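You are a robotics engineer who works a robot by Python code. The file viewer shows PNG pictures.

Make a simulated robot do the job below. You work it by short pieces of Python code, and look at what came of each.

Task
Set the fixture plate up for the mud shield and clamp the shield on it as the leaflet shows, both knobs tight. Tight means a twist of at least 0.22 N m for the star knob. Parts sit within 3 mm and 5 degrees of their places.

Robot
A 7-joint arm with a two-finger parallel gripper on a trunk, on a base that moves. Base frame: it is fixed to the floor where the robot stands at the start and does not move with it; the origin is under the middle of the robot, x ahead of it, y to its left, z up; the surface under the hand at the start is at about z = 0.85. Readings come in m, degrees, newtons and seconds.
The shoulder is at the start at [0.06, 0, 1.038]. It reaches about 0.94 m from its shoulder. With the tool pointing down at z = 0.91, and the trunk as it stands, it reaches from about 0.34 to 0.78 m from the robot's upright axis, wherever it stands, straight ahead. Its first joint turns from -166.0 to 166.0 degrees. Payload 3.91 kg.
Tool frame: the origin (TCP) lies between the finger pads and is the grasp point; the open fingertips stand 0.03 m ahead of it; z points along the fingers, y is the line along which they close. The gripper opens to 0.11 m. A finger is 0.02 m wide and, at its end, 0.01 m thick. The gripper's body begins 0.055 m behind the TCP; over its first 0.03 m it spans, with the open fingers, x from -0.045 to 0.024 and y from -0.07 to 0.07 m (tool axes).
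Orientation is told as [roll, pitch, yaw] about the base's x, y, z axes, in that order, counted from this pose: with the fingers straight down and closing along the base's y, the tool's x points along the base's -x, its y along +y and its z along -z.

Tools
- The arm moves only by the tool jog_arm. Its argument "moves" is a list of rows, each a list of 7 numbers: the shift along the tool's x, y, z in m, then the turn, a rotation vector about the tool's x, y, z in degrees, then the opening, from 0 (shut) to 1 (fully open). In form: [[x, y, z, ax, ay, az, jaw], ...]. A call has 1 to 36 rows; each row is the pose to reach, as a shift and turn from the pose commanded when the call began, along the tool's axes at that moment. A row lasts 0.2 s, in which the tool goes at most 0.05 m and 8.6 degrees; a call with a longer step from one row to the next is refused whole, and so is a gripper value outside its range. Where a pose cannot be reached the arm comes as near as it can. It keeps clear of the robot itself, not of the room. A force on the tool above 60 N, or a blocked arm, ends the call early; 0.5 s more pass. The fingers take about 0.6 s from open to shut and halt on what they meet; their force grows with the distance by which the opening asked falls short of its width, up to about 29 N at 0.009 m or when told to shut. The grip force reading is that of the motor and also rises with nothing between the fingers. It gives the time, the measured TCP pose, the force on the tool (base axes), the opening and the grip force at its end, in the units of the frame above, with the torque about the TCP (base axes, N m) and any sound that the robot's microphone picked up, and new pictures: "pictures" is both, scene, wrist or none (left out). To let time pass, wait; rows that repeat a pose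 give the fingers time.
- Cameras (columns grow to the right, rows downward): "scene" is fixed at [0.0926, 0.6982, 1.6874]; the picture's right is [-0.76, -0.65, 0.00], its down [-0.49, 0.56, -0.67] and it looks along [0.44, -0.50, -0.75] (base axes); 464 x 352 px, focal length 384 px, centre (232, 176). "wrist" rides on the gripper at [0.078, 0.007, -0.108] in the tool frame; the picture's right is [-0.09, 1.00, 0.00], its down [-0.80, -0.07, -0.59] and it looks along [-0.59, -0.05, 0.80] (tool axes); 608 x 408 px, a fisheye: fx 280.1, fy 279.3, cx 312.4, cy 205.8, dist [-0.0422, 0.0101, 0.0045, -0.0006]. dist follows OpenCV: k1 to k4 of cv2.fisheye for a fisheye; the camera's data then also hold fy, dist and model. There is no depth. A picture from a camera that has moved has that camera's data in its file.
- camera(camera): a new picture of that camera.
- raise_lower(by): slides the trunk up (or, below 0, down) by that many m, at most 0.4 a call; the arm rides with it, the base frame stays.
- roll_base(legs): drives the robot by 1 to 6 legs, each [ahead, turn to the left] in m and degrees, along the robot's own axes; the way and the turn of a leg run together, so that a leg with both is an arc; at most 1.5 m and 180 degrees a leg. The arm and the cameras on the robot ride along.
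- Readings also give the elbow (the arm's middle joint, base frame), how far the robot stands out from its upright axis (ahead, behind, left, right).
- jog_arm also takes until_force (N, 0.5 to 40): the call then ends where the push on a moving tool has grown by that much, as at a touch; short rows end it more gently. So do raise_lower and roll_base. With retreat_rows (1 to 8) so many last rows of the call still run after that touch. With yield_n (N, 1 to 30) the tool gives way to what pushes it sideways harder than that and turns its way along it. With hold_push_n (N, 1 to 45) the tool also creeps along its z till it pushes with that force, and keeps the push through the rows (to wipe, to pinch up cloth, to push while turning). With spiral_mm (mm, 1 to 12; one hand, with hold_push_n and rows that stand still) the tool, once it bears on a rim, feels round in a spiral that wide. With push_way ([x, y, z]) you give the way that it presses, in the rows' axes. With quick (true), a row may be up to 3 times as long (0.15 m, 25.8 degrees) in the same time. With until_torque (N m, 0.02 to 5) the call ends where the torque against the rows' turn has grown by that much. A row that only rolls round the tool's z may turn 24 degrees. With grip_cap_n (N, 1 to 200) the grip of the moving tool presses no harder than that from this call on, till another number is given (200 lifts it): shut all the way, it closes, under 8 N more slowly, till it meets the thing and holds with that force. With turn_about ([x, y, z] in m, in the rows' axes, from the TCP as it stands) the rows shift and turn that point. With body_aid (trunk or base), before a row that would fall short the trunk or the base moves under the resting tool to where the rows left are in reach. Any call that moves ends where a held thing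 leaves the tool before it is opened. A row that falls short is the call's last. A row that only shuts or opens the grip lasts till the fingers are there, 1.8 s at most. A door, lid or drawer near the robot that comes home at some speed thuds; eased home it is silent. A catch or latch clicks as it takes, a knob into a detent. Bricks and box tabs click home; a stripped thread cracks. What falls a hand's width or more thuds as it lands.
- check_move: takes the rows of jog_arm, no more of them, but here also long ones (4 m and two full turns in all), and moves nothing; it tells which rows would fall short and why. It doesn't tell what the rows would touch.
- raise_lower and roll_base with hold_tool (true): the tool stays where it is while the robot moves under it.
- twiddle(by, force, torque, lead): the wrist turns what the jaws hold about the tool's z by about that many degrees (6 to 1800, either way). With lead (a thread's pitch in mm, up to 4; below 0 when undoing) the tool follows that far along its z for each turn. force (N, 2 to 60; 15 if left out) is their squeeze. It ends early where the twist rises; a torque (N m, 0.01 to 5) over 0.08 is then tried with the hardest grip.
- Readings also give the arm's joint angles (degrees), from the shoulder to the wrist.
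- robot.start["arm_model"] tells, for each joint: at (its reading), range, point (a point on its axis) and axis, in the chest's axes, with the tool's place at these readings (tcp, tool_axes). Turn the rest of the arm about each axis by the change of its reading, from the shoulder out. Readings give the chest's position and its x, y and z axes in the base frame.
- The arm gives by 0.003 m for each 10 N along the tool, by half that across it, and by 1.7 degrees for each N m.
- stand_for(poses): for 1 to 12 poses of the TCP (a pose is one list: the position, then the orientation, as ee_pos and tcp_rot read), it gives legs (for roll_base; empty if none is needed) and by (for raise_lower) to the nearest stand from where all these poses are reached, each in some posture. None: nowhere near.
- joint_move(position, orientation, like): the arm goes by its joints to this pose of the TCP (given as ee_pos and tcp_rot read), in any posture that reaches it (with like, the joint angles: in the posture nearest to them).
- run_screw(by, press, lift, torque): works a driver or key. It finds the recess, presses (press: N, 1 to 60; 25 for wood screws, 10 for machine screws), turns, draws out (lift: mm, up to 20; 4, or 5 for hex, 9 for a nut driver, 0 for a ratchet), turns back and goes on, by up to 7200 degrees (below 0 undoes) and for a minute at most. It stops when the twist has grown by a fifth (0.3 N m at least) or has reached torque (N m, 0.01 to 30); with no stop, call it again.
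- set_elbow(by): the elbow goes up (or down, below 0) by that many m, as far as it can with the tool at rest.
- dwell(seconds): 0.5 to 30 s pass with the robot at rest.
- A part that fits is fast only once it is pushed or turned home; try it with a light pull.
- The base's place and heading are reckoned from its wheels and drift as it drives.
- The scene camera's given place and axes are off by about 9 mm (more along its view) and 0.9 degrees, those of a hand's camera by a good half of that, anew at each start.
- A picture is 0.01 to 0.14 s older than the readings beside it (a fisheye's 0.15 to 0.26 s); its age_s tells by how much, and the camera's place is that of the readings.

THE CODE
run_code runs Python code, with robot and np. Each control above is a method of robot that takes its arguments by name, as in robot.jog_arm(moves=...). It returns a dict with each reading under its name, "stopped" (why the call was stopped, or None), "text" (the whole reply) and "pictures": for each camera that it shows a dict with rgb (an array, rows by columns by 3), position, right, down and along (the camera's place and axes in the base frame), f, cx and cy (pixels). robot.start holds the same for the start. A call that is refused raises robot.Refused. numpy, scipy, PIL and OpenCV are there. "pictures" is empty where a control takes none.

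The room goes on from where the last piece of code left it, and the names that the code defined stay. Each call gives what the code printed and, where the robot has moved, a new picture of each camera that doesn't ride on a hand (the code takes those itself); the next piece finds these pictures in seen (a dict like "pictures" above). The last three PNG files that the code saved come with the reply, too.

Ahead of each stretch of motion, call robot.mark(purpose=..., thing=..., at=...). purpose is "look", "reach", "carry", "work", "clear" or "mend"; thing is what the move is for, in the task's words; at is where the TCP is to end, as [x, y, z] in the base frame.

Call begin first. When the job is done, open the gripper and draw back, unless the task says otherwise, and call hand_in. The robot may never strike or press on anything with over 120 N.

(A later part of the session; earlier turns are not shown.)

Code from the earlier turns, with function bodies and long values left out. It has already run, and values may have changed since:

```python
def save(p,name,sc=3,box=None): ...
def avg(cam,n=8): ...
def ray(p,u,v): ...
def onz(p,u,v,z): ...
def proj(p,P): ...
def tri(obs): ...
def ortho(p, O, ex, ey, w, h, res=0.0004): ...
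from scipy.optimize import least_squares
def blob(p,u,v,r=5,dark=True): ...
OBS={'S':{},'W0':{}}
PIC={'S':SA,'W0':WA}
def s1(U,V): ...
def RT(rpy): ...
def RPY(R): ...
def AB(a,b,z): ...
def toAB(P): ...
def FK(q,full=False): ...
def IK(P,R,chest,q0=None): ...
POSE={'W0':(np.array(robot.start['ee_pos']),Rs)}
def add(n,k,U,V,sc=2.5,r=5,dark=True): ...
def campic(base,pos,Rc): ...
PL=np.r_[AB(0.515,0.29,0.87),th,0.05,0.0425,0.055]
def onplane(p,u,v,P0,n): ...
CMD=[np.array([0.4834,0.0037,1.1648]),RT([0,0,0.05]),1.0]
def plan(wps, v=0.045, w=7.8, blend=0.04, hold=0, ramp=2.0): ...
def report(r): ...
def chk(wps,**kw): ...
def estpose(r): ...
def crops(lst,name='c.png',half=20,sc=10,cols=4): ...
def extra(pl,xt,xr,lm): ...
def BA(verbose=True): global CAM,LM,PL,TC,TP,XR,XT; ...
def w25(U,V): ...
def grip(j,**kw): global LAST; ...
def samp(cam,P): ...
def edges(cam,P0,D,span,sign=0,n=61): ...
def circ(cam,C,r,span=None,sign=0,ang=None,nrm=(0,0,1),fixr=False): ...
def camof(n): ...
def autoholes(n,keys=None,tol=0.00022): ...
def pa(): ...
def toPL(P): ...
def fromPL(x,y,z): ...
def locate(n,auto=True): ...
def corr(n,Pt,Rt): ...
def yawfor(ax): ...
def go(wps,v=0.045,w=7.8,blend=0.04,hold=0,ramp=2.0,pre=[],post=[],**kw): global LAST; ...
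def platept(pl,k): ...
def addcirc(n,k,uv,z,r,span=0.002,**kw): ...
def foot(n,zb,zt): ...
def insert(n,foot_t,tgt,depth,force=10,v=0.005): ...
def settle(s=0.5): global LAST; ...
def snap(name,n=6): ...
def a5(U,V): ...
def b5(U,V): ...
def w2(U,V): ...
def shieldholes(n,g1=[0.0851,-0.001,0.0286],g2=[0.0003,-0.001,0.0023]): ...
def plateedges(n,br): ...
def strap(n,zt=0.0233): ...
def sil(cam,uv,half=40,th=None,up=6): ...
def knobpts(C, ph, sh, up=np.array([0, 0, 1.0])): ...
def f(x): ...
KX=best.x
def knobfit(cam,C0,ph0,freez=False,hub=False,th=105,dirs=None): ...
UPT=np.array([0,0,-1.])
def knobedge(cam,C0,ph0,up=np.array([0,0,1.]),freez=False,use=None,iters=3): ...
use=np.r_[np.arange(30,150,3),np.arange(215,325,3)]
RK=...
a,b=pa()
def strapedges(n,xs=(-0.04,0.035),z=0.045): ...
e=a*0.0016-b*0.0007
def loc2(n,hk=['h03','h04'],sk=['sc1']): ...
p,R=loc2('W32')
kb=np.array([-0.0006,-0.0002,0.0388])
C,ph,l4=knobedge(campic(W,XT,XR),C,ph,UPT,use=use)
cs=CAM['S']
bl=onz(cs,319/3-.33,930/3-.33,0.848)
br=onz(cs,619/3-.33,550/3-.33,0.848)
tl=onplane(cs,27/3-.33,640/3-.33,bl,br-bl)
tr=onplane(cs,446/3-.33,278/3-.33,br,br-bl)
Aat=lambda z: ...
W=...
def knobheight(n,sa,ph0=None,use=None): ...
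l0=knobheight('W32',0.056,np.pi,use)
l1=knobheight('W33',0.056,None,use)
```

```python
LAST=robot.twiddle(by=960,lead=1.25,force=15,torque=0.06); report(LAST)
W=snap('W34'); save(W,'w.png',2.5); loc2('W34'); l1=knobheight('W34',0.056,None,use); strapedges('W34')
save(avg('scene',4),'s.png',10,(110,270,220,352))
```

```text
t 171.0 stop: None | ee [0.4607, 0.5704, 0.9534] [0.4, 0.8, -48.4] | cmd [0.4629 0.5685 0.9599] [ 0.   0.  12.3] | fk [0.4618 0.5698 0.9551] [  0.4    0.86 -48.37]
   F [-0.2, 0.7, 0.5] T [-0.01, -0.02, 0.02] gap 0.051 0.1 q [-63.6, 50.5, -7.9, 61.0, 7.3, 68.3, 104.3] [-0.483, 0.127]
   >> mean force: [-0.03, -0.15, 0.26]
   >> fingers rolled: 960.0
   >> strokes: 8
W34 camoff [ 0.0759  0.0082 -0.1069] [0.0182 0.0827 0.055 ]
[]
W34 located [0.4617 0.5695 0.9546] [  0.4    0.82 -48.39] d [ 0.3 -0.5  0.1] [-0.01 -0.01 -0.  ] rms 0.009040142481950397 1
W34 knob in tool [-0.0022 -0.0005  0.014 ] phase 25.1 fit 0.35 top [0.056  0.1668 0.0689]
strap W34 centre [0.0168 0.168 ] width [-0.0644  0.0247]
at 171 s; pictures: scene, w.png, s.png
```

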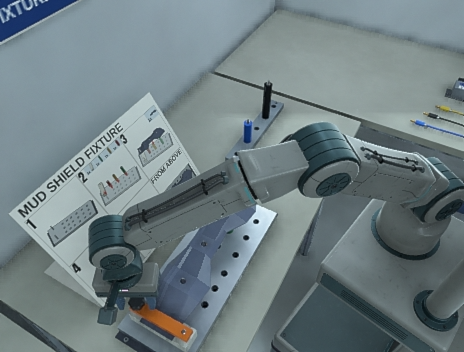

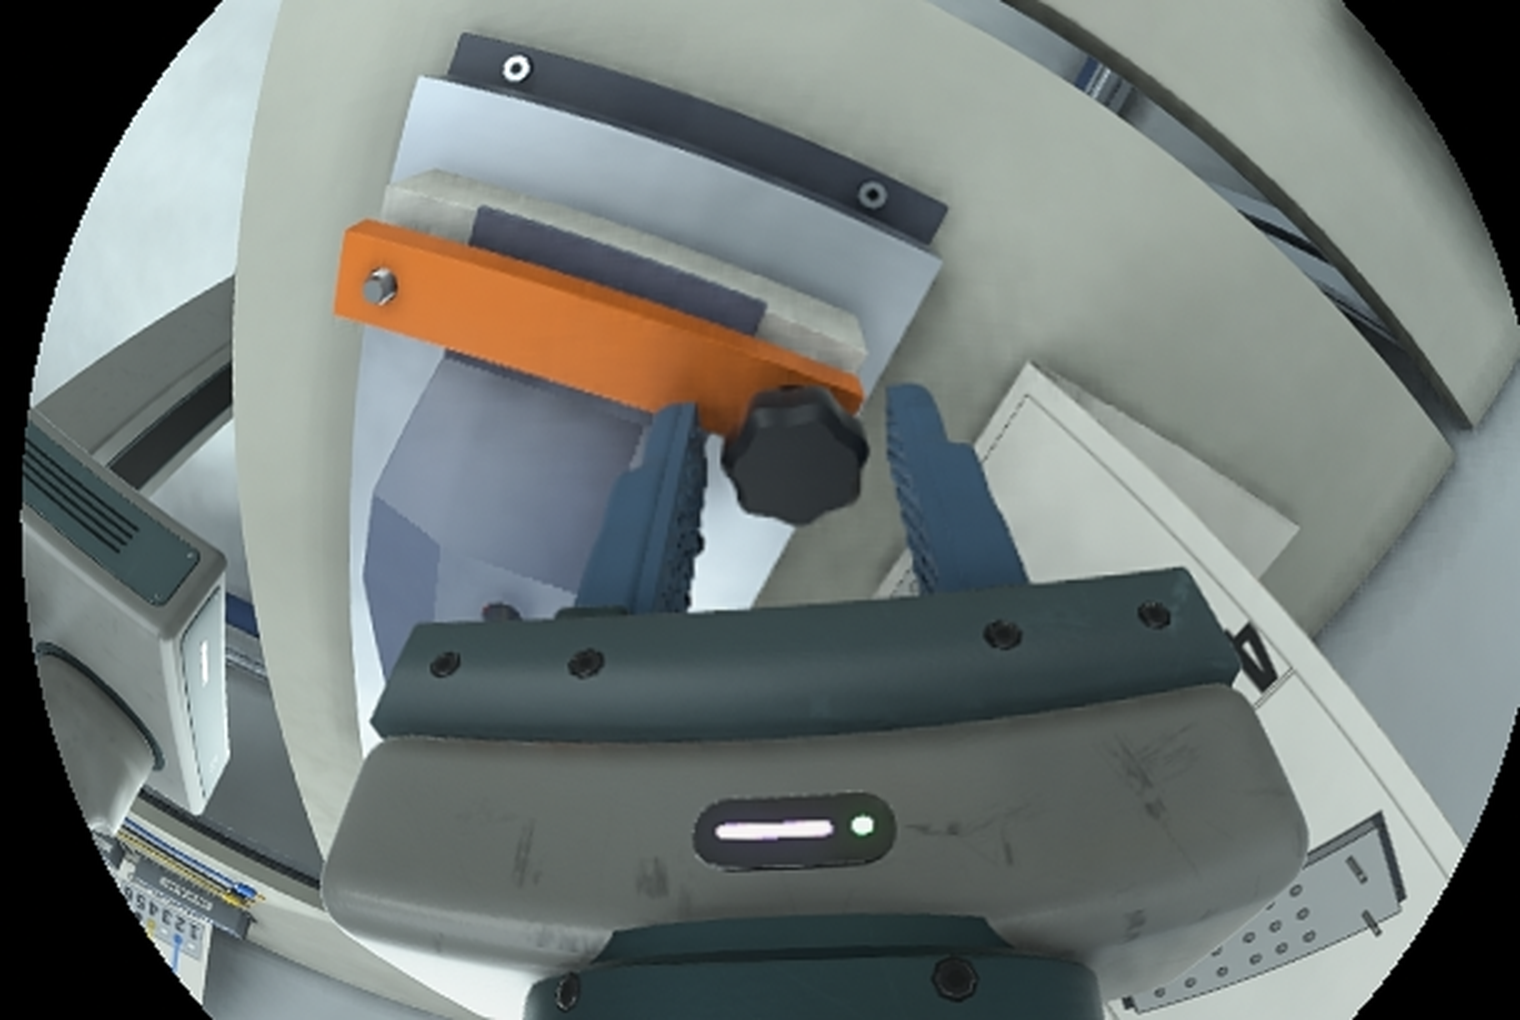

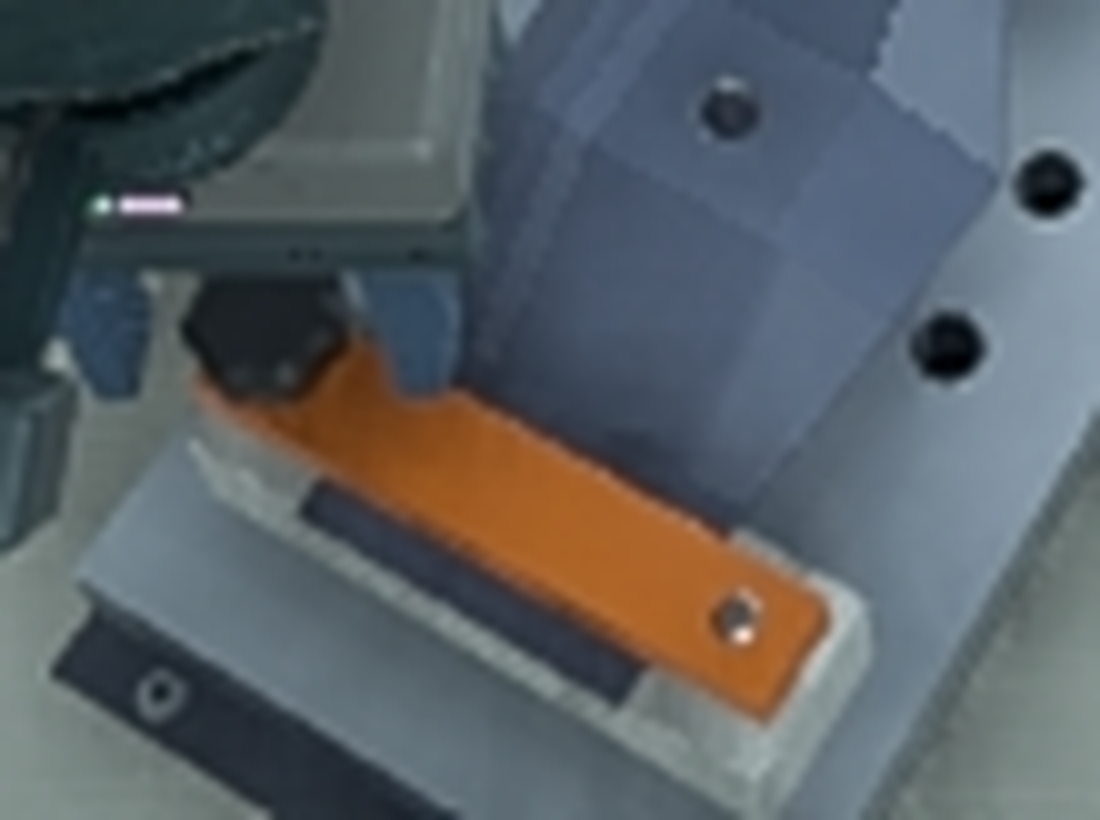

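```python
OBS['W34']['sc0']=blob(W,*w25(516,68),2.4); p,R=locate('W34',False); c=CAM['W34']
def strapfit(n,xs=(-0.065,0.02),guess=None):
    c=camof(n); a,b=pa(); x=np.array([0.1684,0,0.045,0.0]) if guess is None else np.array(guess,float); X=np.linspace(*xs,25)
    for it in range(3):
        obs=[]
        for s in(-1,1):
            E,g=edges(c,np.array([fromPL(t,x[0]+x[1]*t+s*0.012,x[2]+x[3]*t) for t in X]),np.tile(b,(25,1)),0.002); obs.append([(s,proj(c,e)) for e in E])
        obs=obs[0]+obs[1]
        def f(x):
            nn=np.array([0,0,1.])-a*x[3]; o=[]
            for s,uv in obs: Q=toPL(onplane(c,*uv,fromPL(0,0,x[2]),nn)); o.append((Q[1]-x[0]-x[1]*Q[0]-s*0.012)*1000)
            return np.r_[o,(x[0]-0.1683)*3000,x[1]*200]
        x=least_squares(f,x,x_scale=[.001,.01,.001,.01],loss='cauchy',f_scale=0.2).x
    print(n,x,'top at studs',x[2]-0.056*x[3],x[2]+0.056*x[3],'tilt',np.degrees(x[3])); return x
# strap end from W28
print([toPL(onz(CAM['W28'],*w25(U,V),PL[2]+0.045)) for U,V in [(702,153),(824,140)]])
for (U,V),bb in [((346,233),0.1803),((335,314),0.1563)]:
    print(toPL(onplane(c,*w25(U,V),fromPL(0,bb,0),b)),toPL(onplane(c,*w25(U,V),fromPL(-0.0703,0,0),a)))
x=strapfit('W34',guess=[0.1683,0,0.047,-0.05])
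tc=campic(W,XT,XR); C,ph,l=knobedge(tc,np.array([-0.002,0,0.014]),np.pi,UPT,use=use); print('knob top',toPL(onplane(c,*proj(tc,C),fromPL(0.056,0.1681,0),R[:,0])))
ring=lambda C,r:C+r*np.array([[np.cos(t),np.sin(t),0] for t in np.arange(0,6.28,0.4)])
crops([(c,152,114,proj(c,np.r_[ring(fromPL(-0.0562,0.1682,0.054),0.0037),ring(fromPL(-0.0562,0.1682,0.045),0.0045)]))],half=30,sc=14)
```

```text
W34 located [0.4615 0.5695 0.9563] [  0.39   0.84 -48.32] d [ 0.1 -0.5  1.8] [-0.    0.02  0.07] rms 0.05937582191050367 2
[array([-0.07  ,  0.1567,  0.045 ]), array([-0.07  ,  0.1806,  0.045 ])]
[-0.0675  0.1803  0.0555] [-0.0703  0.1783  0.0507]
[-0.0689  0.1563  0.0526] [-0.0703  0.155   0.0503]
W34 [ 0.1683  0.0128  0.0485 -0.0368] top at studs 0.05051547157603163 0.04639862200272271 tilt -2.1060545128645995
knob [-0.0022 -0.0005  0.014 ] 25.0 0.39
knob top [0.0558 0.1668 0.0704]
at 171 s; pictures: c.png
```

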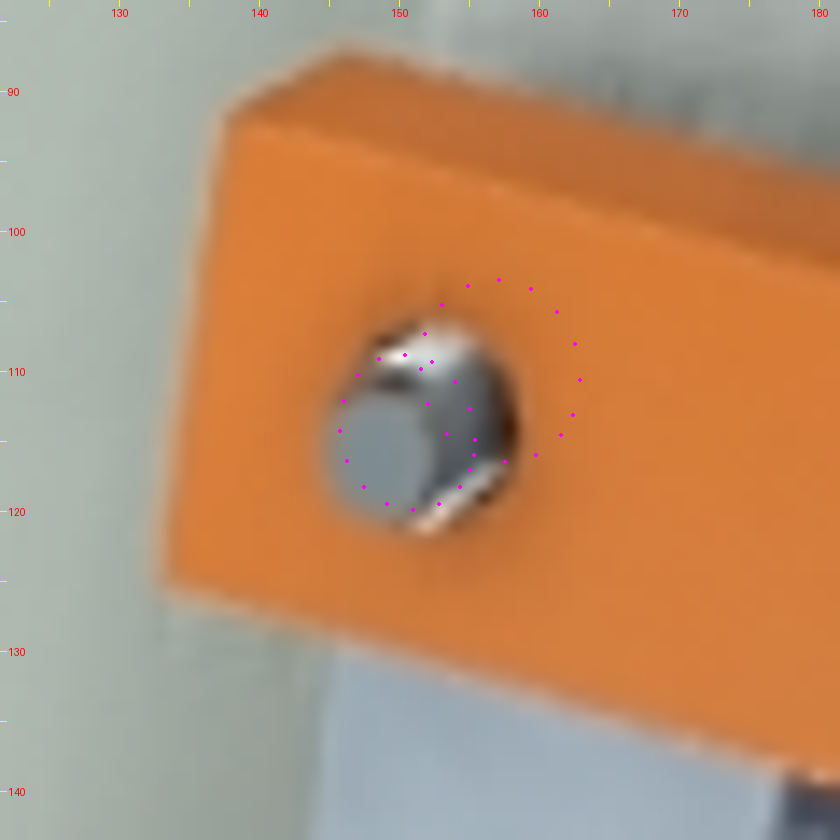

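```python
robot.mark(purpose='mend',thing='first star knob',at=list(CMD[0]*[1,1,0]+[0,0,0.956]))
LAST=robot.twiddle(by=-230,lead=-1.25,force=15); report(LAST)
W=snap('W35'); save(W,'w.png',2.5)
S35=avg('scene',4); save(S35,'s.png',10,(110,270,220,352))
```

```text
t 177.8 stop: None | ee [0.4615, 0.5686, 0.9562] [-0.6, -0.6, -178.4] | cmd [0.4629 0.5685 0.9599] [ 0.   0.  12.3] | fk [0.4632 0.5685 0.9577] [  -0.58   -0.52 -178.32]
   F [0.6, -0.2, 1.0] T [-0.02, 0.01, -0.01] gap 0.051 0.1 q [-41.8, 55.3, 38.2, 60.4, -31.3, 73.3, -106.0] [-0.483, 0.127]
   >> mean force: [-0.13, -0.6, -1.51]
   >> fingers rolled: -230.0
   >> strokes: 2
W35 camoff [ 0.0798  0.0064 -0.1078] [-0.0577  0.0436  0.053 ]
at 178 s; pictures: scene, w.png, s.png
```

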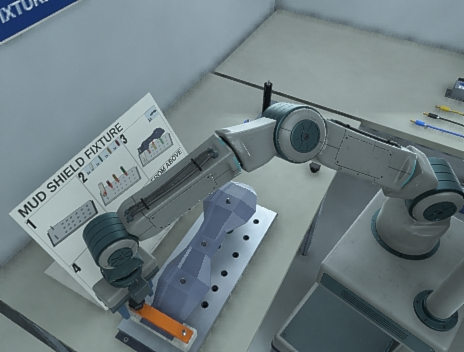

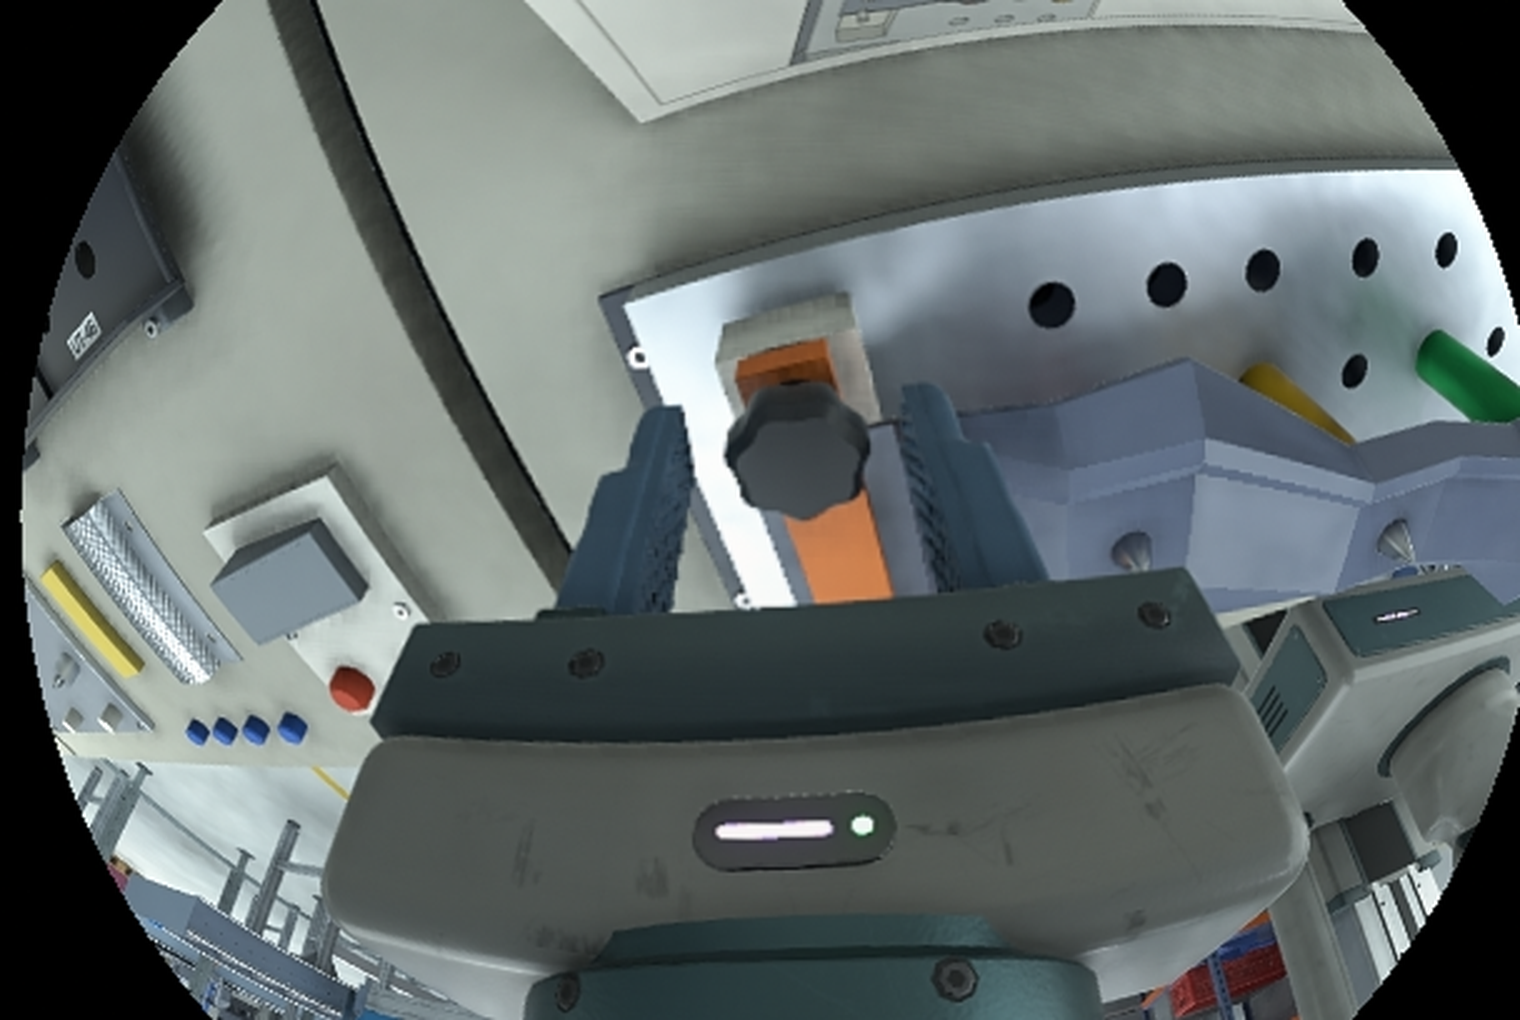

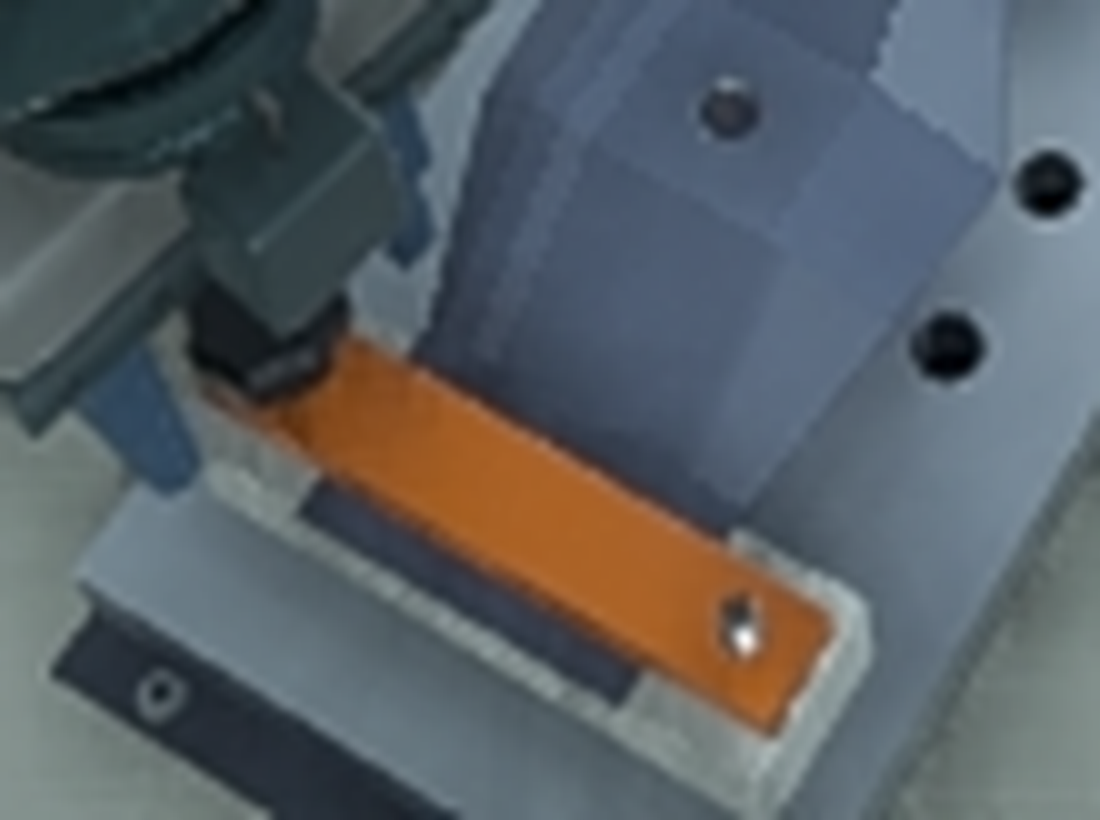

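```python
locate('W35'); l1=knobheight('W35',0.056,None,use)
CMD[:]=[np.array([0.4629,0.5685,0.957]),RT([0,0,-178.2]),0.051/0.11]
GA=np.array([KX[2],KX[3],0.885]); RA=RT([0,0,18.1])
wp=[(CMD[0]+[0,0,0.04],None,None),(CMD[0]*[1,1,0]+[-0.01,-0.01,1.065],RT([0,0,170]),None),(GA*[1,1,0]+[0.01,0.04,1.065],RT([0,0,30]),0.5),(GA+[0,0,0.06],RA,None)]
rows=plan(wp,blend=0.04,hold=2)[0]; print(len(rows)); t=robot.check_move(moves=rows)['text']; print(t)
print(robot.check_move(moves=plan(wp+[(GA,None,None)],blend=0.04)[0])['text'])
if t.startswith('every row'):
    robot.mark(purpose='reach',thing='second star knob',at=list(GA))
    go(wp,blend=0.04,hold=2)
    W=snap('W36'); save(W,'w.png',2.5)
    C,ph,l=knobedge(camof('W36'),np.array([KX[2],KX[3],0.872]),KX[6]); crops([l],half=35,sc=8)
```

```text
[('h13', np.float64(7.93), [-1.5, -0.9]), ('h15', np.float64(7.86), [-1.4, -1.2]), ('h20', np.float64(8.03), [-1.7, -0.7]), ('h21', np.float64(8.03), [-1.6, -0.7]), ('h22', np.float64(8.1), [-1.6, -0.7]), ('h23', np.float64(8.04), [-1.5, -0.8]), ('h24', np.float64(7.96), [-1.5, -1.0])]
W35 located [0.4641 0.569  0.9569] [  -0.6    -0.55 -178.39] d [ 1.5  0.5 -0.3] [ 0.01 -0.01 -0.03] rms 0.038460697578400566 7
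W35 knob in tool [-0.0008  0.0009  0.014 ] phase 25.6 fit 0.31 top [0.056  0.1676 0.0711]
27
every row is in reach
every row is in reach
t 183.4 stop: None | ee [0.4216, -0.0479, 0.9368] [0.7, 0.6, 18.1] | cmd [ 0.4256 -0.0471  0.945 ] [ 0.   0.  18.1] | fk [ 0.424  -0.0474  0.9376] [ 0.81  0.47 18.02]
   F [0.4, 0.8, 0.1] T [0.0, 0.02, 0.01] gap 0.0538 0.1 q [10.5, 5.4, 1.0, 140.9, 0.7, 34.5, -28.1] [-0.483, 0.127]
   >> mean force: [-0.06, -0.21, -0.37]
   >> joints allow a turn about the tool's z of: [200.0, -150.0]
W36 camoff [ 0.0754  0.0069 -0.1084] [-0.1681  0.0116  0.1287]
knob [ 0.4261 -0.0459  0.872 ] 16.8 0.36
at 183 s; pictures: scene, w.png, c.png
```

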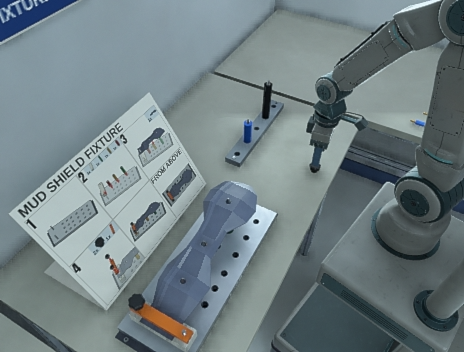

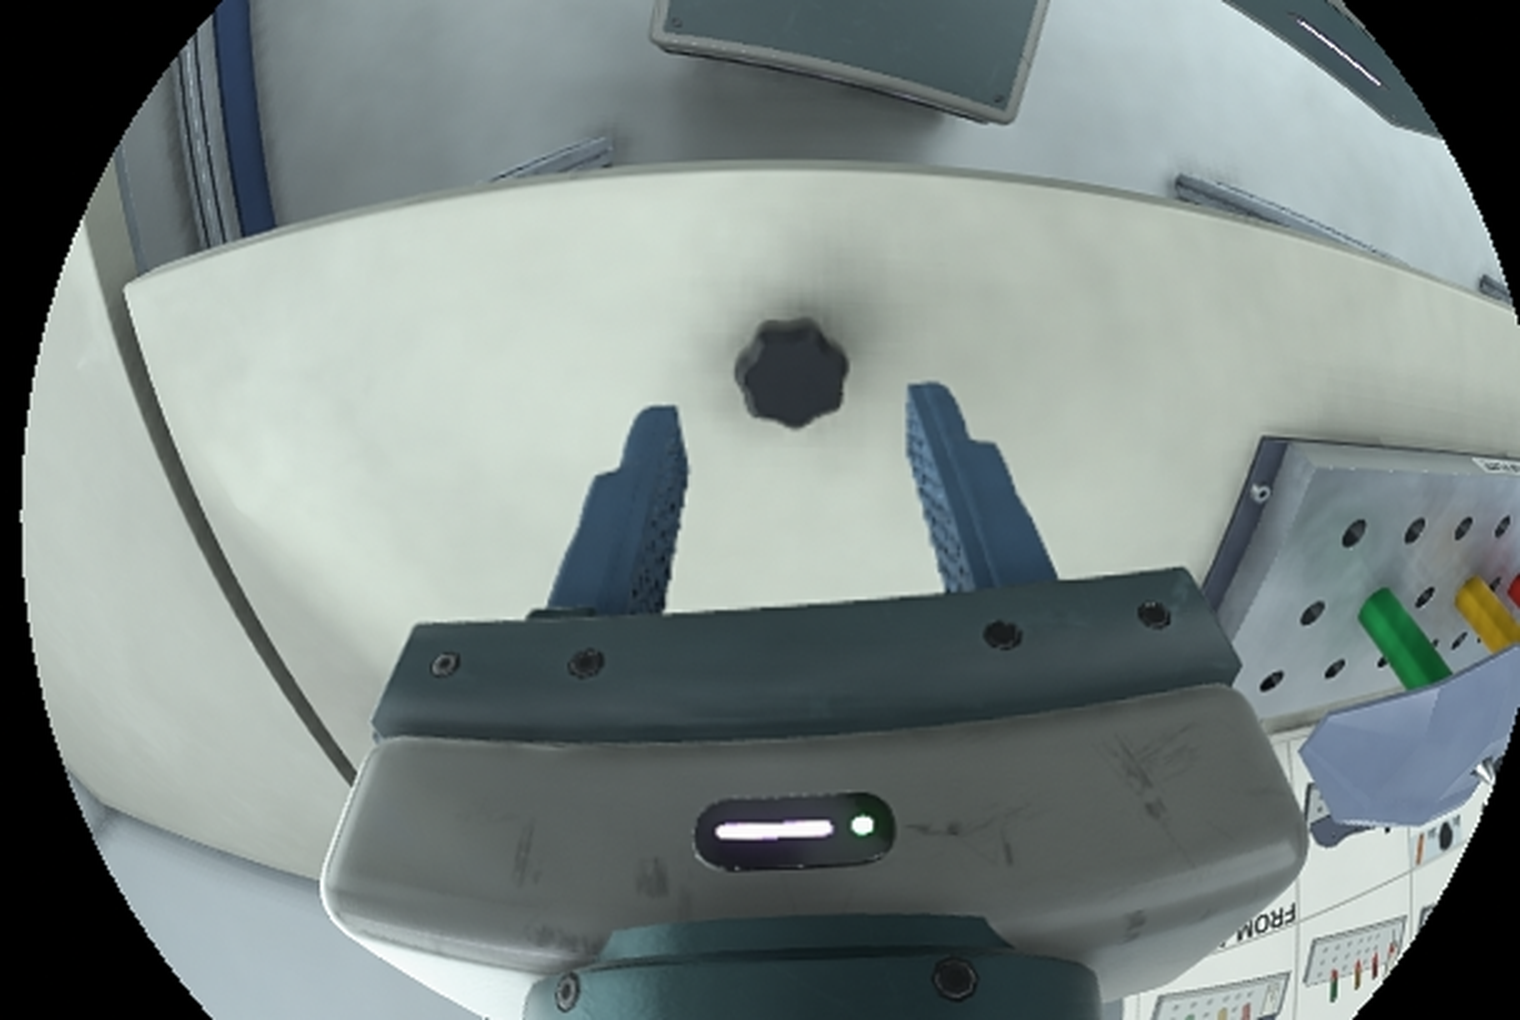

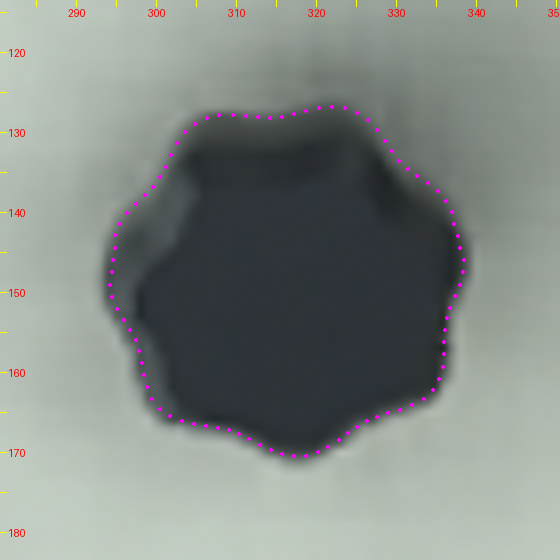

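```python
CMD[0],CMD[1]=POSE['W36'][0].copy(),POSE['W36'][1].copy()
go([([C[0],C[1],0.8855],RT([0,0,17.2]),0.43)],v=0.02,hold=2)
W=snap('W37'); save(W,'w.png',2); tc=campic(W,XT,XR)
C,ph,l=knobedge(tc,np.array([0,0,0.0135]),np.pi,UPT); crops([l],half=40,sc=7)
```

```text
t 184.8 stop: None | ee [0.4253, -0.0449, 0.8874] [0.1, -0.3, 16.9] | cmd [ 0.4261 -0.0459  0.8855] [ 0.   0.  17.2] | fk [ 0.4266 -0.0458  0.8877] [ 0.06 -0.37 17.08]
   F [-0.2, -0.4, -0.6] T [0.02, -0.04, 0.02] gap 0.047 0.1 q [9.8, 13.3, 0.9, 143.4, 0.0, 23.0, -26.0] [-0.483, 0.127]
   >> mean force: [0.22, 0.32, 0.09]
   >> joints allow a turn about the tool's z of: [270.0, -210.0]
W37 camoff [ 0.0761  0.0068 -0.1077] [-0.0472  0.0069 -0.0089]
knob [ 0.0013 -0.0001  0.0135] 25.0 0.56
at 185 s; pictures: scene, w.png, c.png
```

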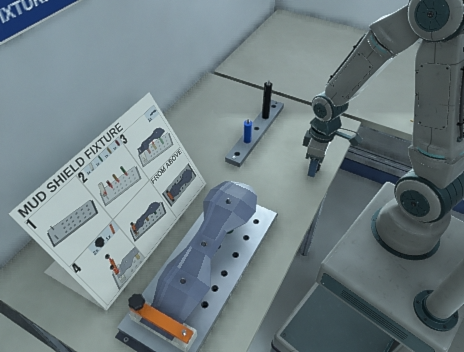

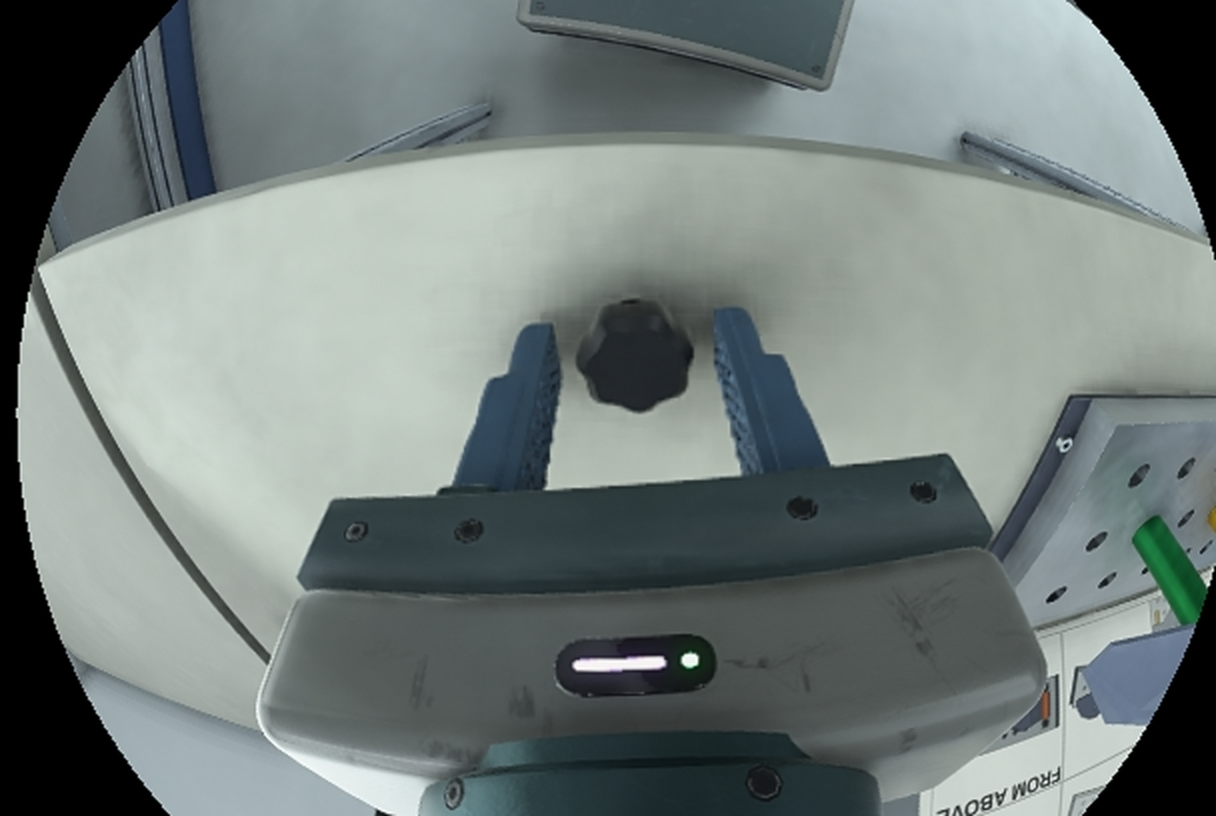

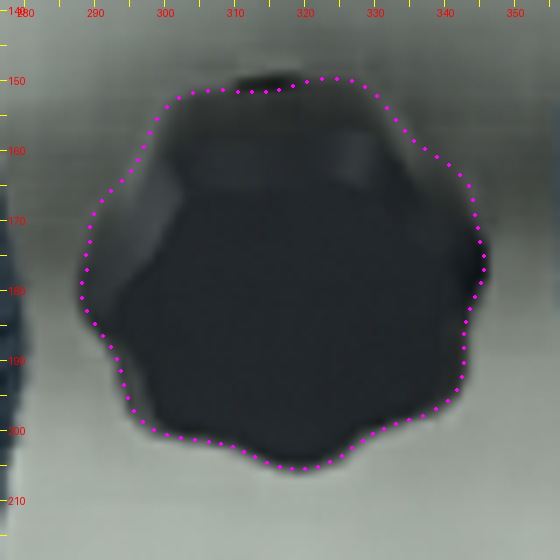

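```python
grip(0.0)
W=snap('W37g'); tc=campic(W,XT,XR); zk=POSE['W37g'][0][2]-0.872; print(zk)
C,ph,l3=knobedge(tc,np.array([0,0,zk]),np.pi,UPT,use=use)
if 0.028<LAST['finger_gap']<0.035:
    T0=fromPL(-0.0561,0.1682,0.054); Pt=T0+[0,0,0.009]-RK@(C+[0,0,0.025])
    robot.mark(purpose='carry',thing='second star knob',at=[Pt[0],Pt[1],0.961])
    go([(CMD[0]*[1,1,0]+[0,0,1.06],None,None),(Pt*[1,1,0]+[0,0,1.06],RK,None),(Pt,None,None)],blend=0.05,ramp=3,hold=2)
    W=snap('W38'); save(W,'w.png',2.5); tc=campic(W,XT,XR); C,ph,l4=knobedge(tc,C,ph,UPT,use=use)
    p,R=loc2('W38',['h00','h01','h02','h03','h04','h05'],['sc0']); kb=C+[0.0003,0,0.0248]; print('knob bottom',toPL(p+R@kb))
```

```text
t 185.9 stop: None | ee [0.4249, -0.045, 0.8872] [0.1, -0.3, 16.9] | cmd [ 0.4261 -0.0459  0.8855] [ 0.   0.  17.2] | fk [ 0.4257 -0.0456  0.8874] [ 0.1  -0.28 17.08]
   F [-0.5, 0.6, 0.8] T [-0.02, 0.01, 0.0] gap 0.0324 29.5 q [9.8, 13.3, 0.9, 143.5, 0.0, 23.0, -26.0] [-0.483, 0.127]
   >> mean force: [-0.06, 0.11, 0.15]
   >> joints allow a turn about the tool's z of: [270.0, -210.0]
W37g camoff [ 0.0758  0.0066 -0.1078] [-0.019  -0.0237 -0.0367]
0.015304465757525976
knob [ 0.0002 -0.0001  0.0153] 25.2 0.35
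t 190.6 stop: None | ee [0.3547, 0.5464, 0.9764] [0.1, 0.0, 11.9] | cmd [0.3533 0.5451 0.9745] [ 0.   0.  12.3] | fk [0.3564 0.5453 0.9766] [-0.02 -0.03 11.86]
   F [0.0, -0.8, 0.1] T [0.01, -0.01, 0.01] gap 0.0324 28.4 q [-47.1, 42.0, 33.3, 80.3, -24.0, 64.8, 72.0] [-0.483, 0.127]
   >> mean force: [-0.56, 0.22, -0.55]
   >> joints allow a turn about the tool's z of: [150.0, -270.0]
W38 camoff [ 0.0749  0.0073 -0.1084] [ 0.0612 -0.0657 -0.0339]
knob [ 0.0002 -0.0001  0.0153] 24.8 0.38
[('h00', np.float64(7.97), [-0.1, 1.2]), ('h01', np.float64(7.95), [-0.2, 1.2]), ('h02', np.float64(7.98), [-0.2, 1.4]), ('h03', np.float64(7.88), [-0.3, 1.6]), ('h04', np.float64(7.82), [-0.4, 1.8]), ('h05', np.float64(7.7), [-0.5, 2.2])]
W38 located [0.3559 0.5448 0.9769] [-0.02 -0.03 11.82] d [ 0.1 -0.9  0.4] [-0.05 -0.02 -0.06] rms 0.08208343367226362 7
knob bottom [-0.0539  0.1673  0.0656]
at 191 s; pictures: scene, w.png
```

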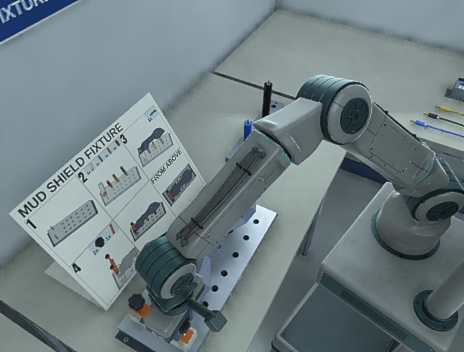

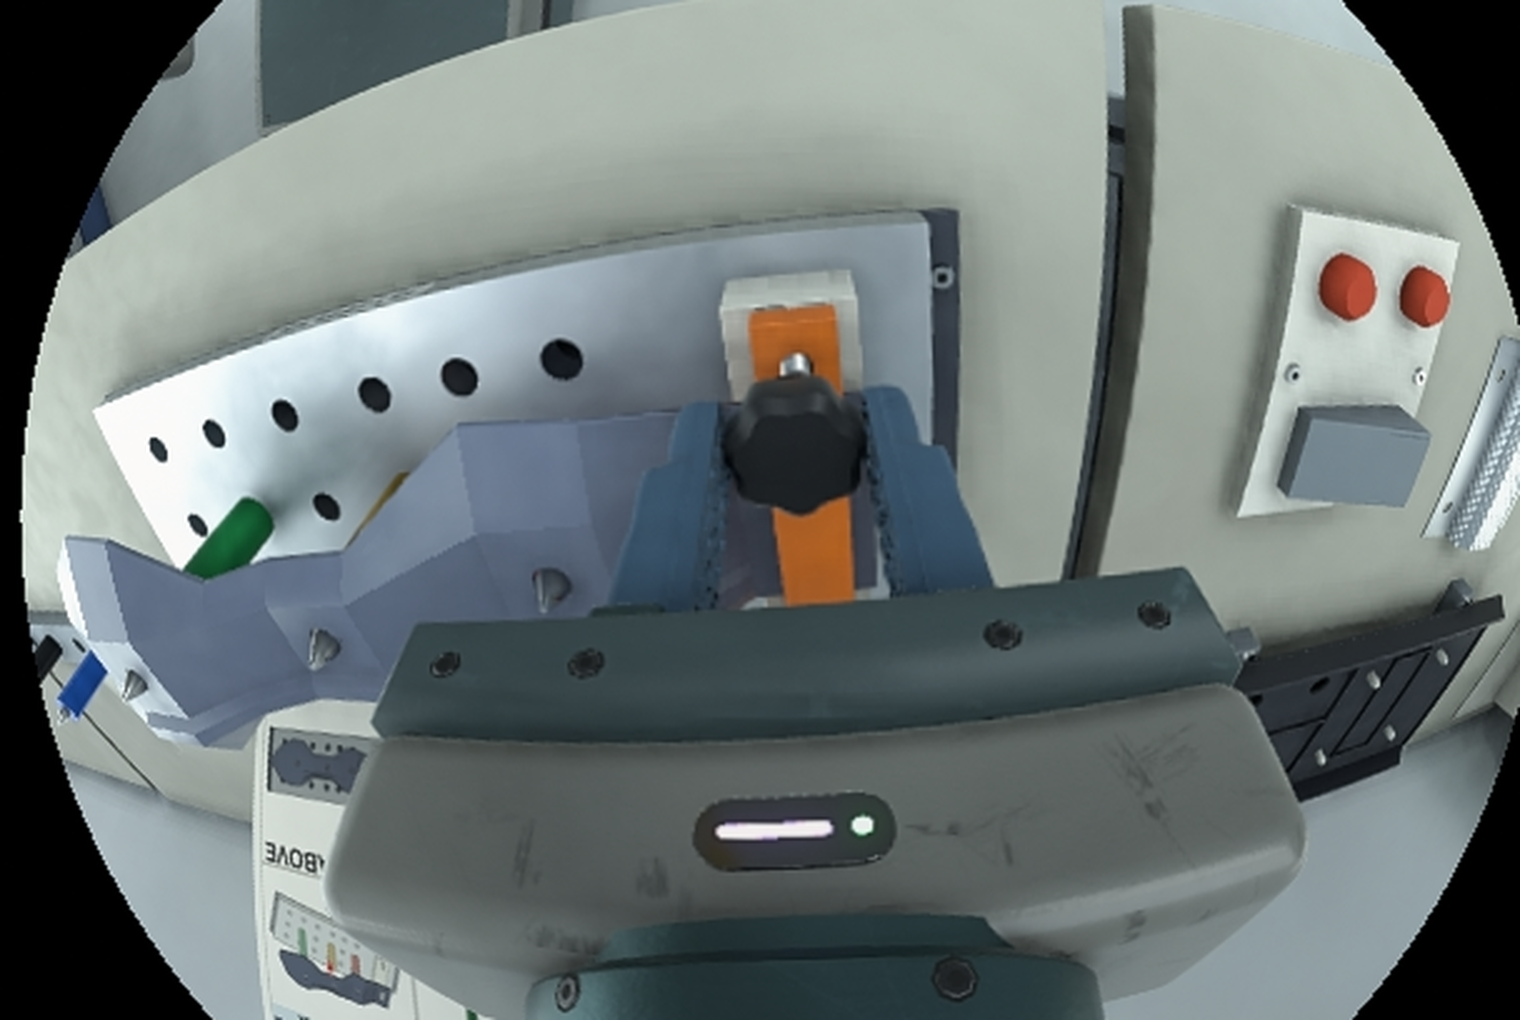

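```python
e=-a*0.0021+b*0.0009
r=go([(CMD[0]+e+[0,0,-0.004],None,None),(CMD[0]+e+[0,0,-0.02],None,None)],v=0.0025,ramp=0,blend=0.001,until_force=5)
W=snap('W39'); save(W,'w.png',2.5); H0=['h00','h01','h02','h03','h04','h05']
p,R=loc2('W39',H0,['sc0']); print('knob bottom',toPL(p+R@kb)); l=knobheight('W39',-0.056,np.pi,use)
```

```text
t 192.8 stop: stopped in row 9: the force on the tool changed by as much as was asked; the commanded pose now lies on the row's line, as far along as the tool got | ee [0.3535, 0.5463, 0.9634] [0.0, 0.0, 11.9] | cmd [0.3511 0.5455 0.964 ] [ 0.   0.  12.3] | fk [0.3534 0.546  0.9644] [-0.1   0.02 11.92]
   F [0.2, -1.2, -0.7] T [-0.03, -0.01, 0.01] gap 0.0324 28.9 q [-47.6, 42.7, 32.8, 81.1, -24.3, 63.4, 72.5] [-0.483, 0.127]
   >> joints allow a turn about the tool's z of: [150.0, -270.0]
   >> stopped in row 9: the force on the tool changed by as much as was asked; the commanded pose now lies on the row's line, as far along as the tool got
W39 camoff [ 0.0756  0.0078 -0.1072] [ 0.0893 -0.0943  0.0642]
[('h00', np.float64(8.08), [0.2, 0.5]), ('h01', np.float64(8.0), [0.2, 0.3]), ('h02', np.float64(8.01), [0.2, 0.4]), ('h03', np.float64(7.91), [0.2, 0.5]), ('h04', np.float64(7.89), [-0.0, 0.5]), ('h05', np.float64(7.74), [0.1, 0.9])]
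W39 located [0.3536 0.5457 0.9636] [-0.12 -0.   11.83] d [ 0.2 -0.4 -0.4] [-0.06 -0.03 -0.08] rms 0.11231264745179517 7
knob bottom [-0.0559  0.1685  0.0523]
W39 knob in tool [0.001  0.0001 0.014 ] phase 26.3 fit 0.31 top [-0.056   0.1688  0.0776]
at 193 s; pictures: scene, w.png
```

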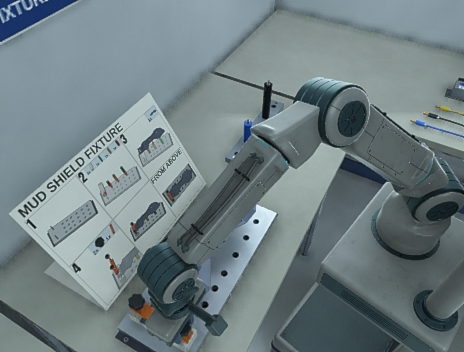

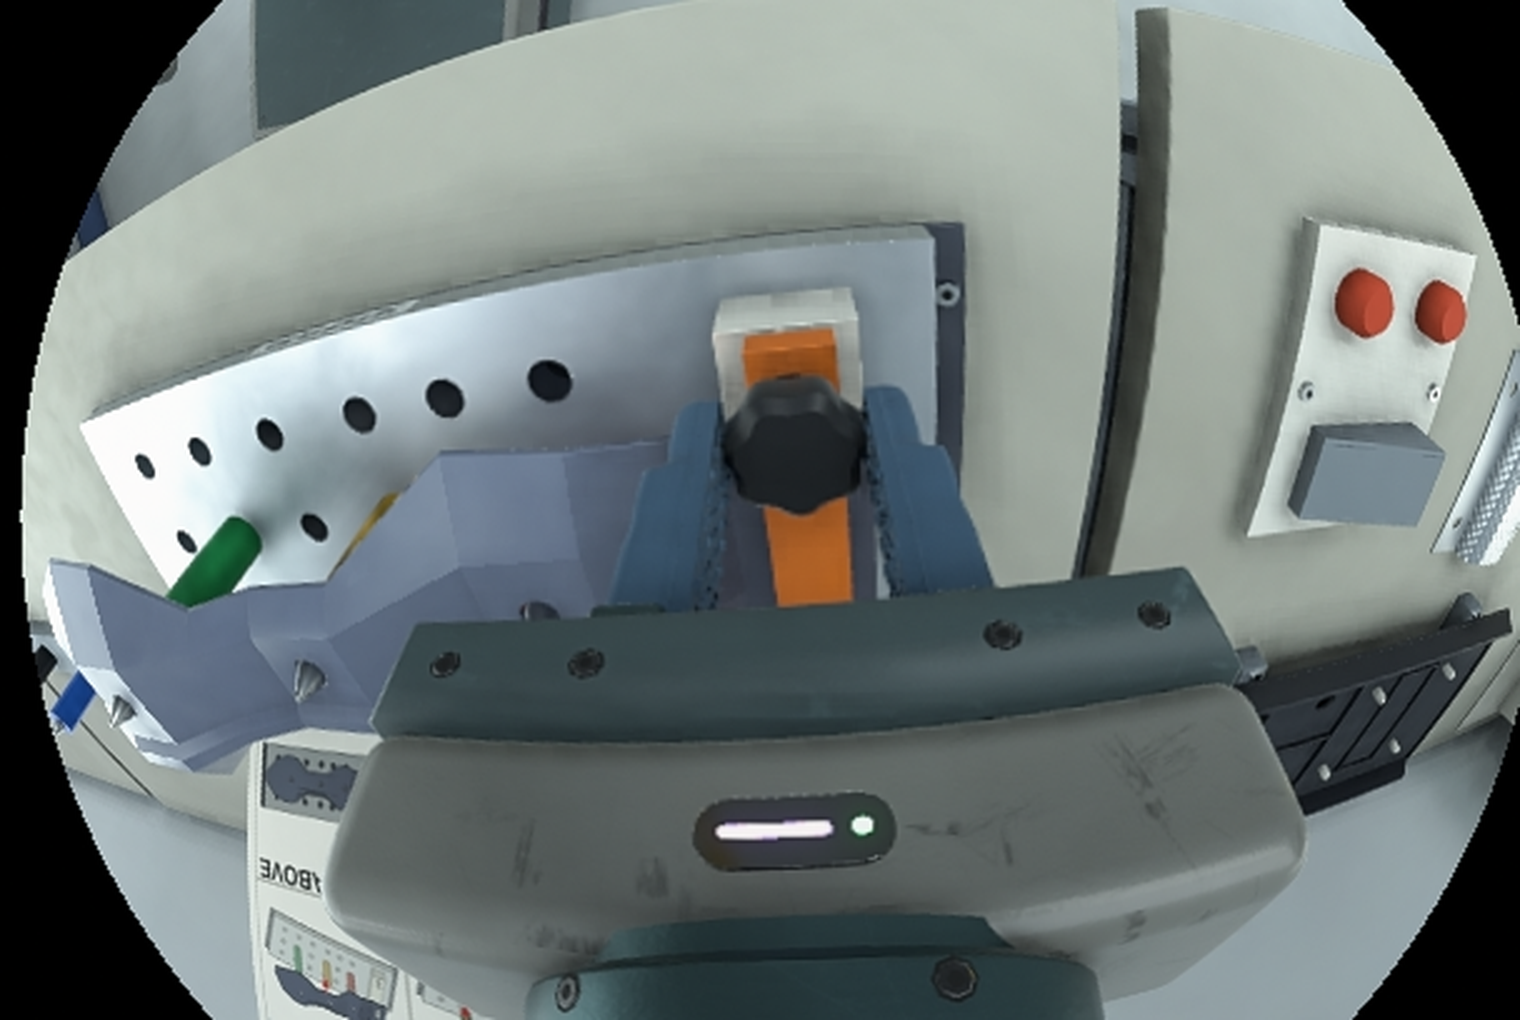

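```python
robot.mark(purpose='work',thing='second star knob',at=[0.3535,0.5455,0.956])
LAST=robot.jog_arm(moves=[[0,0,0,0,0,10*i,0] for i in range(1,10)],hold_push_n=6); report(LAST)
W=snap('W40'); save(W,'w.png',2.5); p,R=loc2('W40',['h00'],['sc0','sc1']); print('knob bottom',toPL(p+R@kb))
C,ph,l4=knobedge(campic(W,XT,XR),C,ph,UPT,use=use)
```

```text
t 195.1 stop: None | ee [0.3529, 0.5446, 0.9602] [-0.2, -0.4, -77.7] | cmd [0.3511 0.5455 0.964 ] [ 0.   0.  12.3] | fk [0.3529 0.5451 0.9606] [ -0.13  -0.39 -77.55]
   F [1.1, -6.4, 3.2] T [-0.14, 0.21, 0.05] gap 0.0321 29.1 q [-61.3, 39.4, 10.4, 81.3, -7.7, 60.4, 150.8] [-0.483, 0.127]
   >> joints allow a turn about the tool's z of: [60.0, -360.0]
W40 camoff [ 0.0765  0.0074 -0.1089] [-0.0044 -0.0537 -0.0211]
[]
W40 located [0.352  0.5484 0.9627] [ -0.16  -0.35 -76.8 ] d [-0.9  3.5  2.2] [0.04 0.01 0.83] rms 0.13187680023670115 2
knob bottom [-0.0567  0.172   0.0514]
knob [-0.0002 -0.0001  0.0153] 23.7 0.4
at 195 s; pictures: scene, w.png
```

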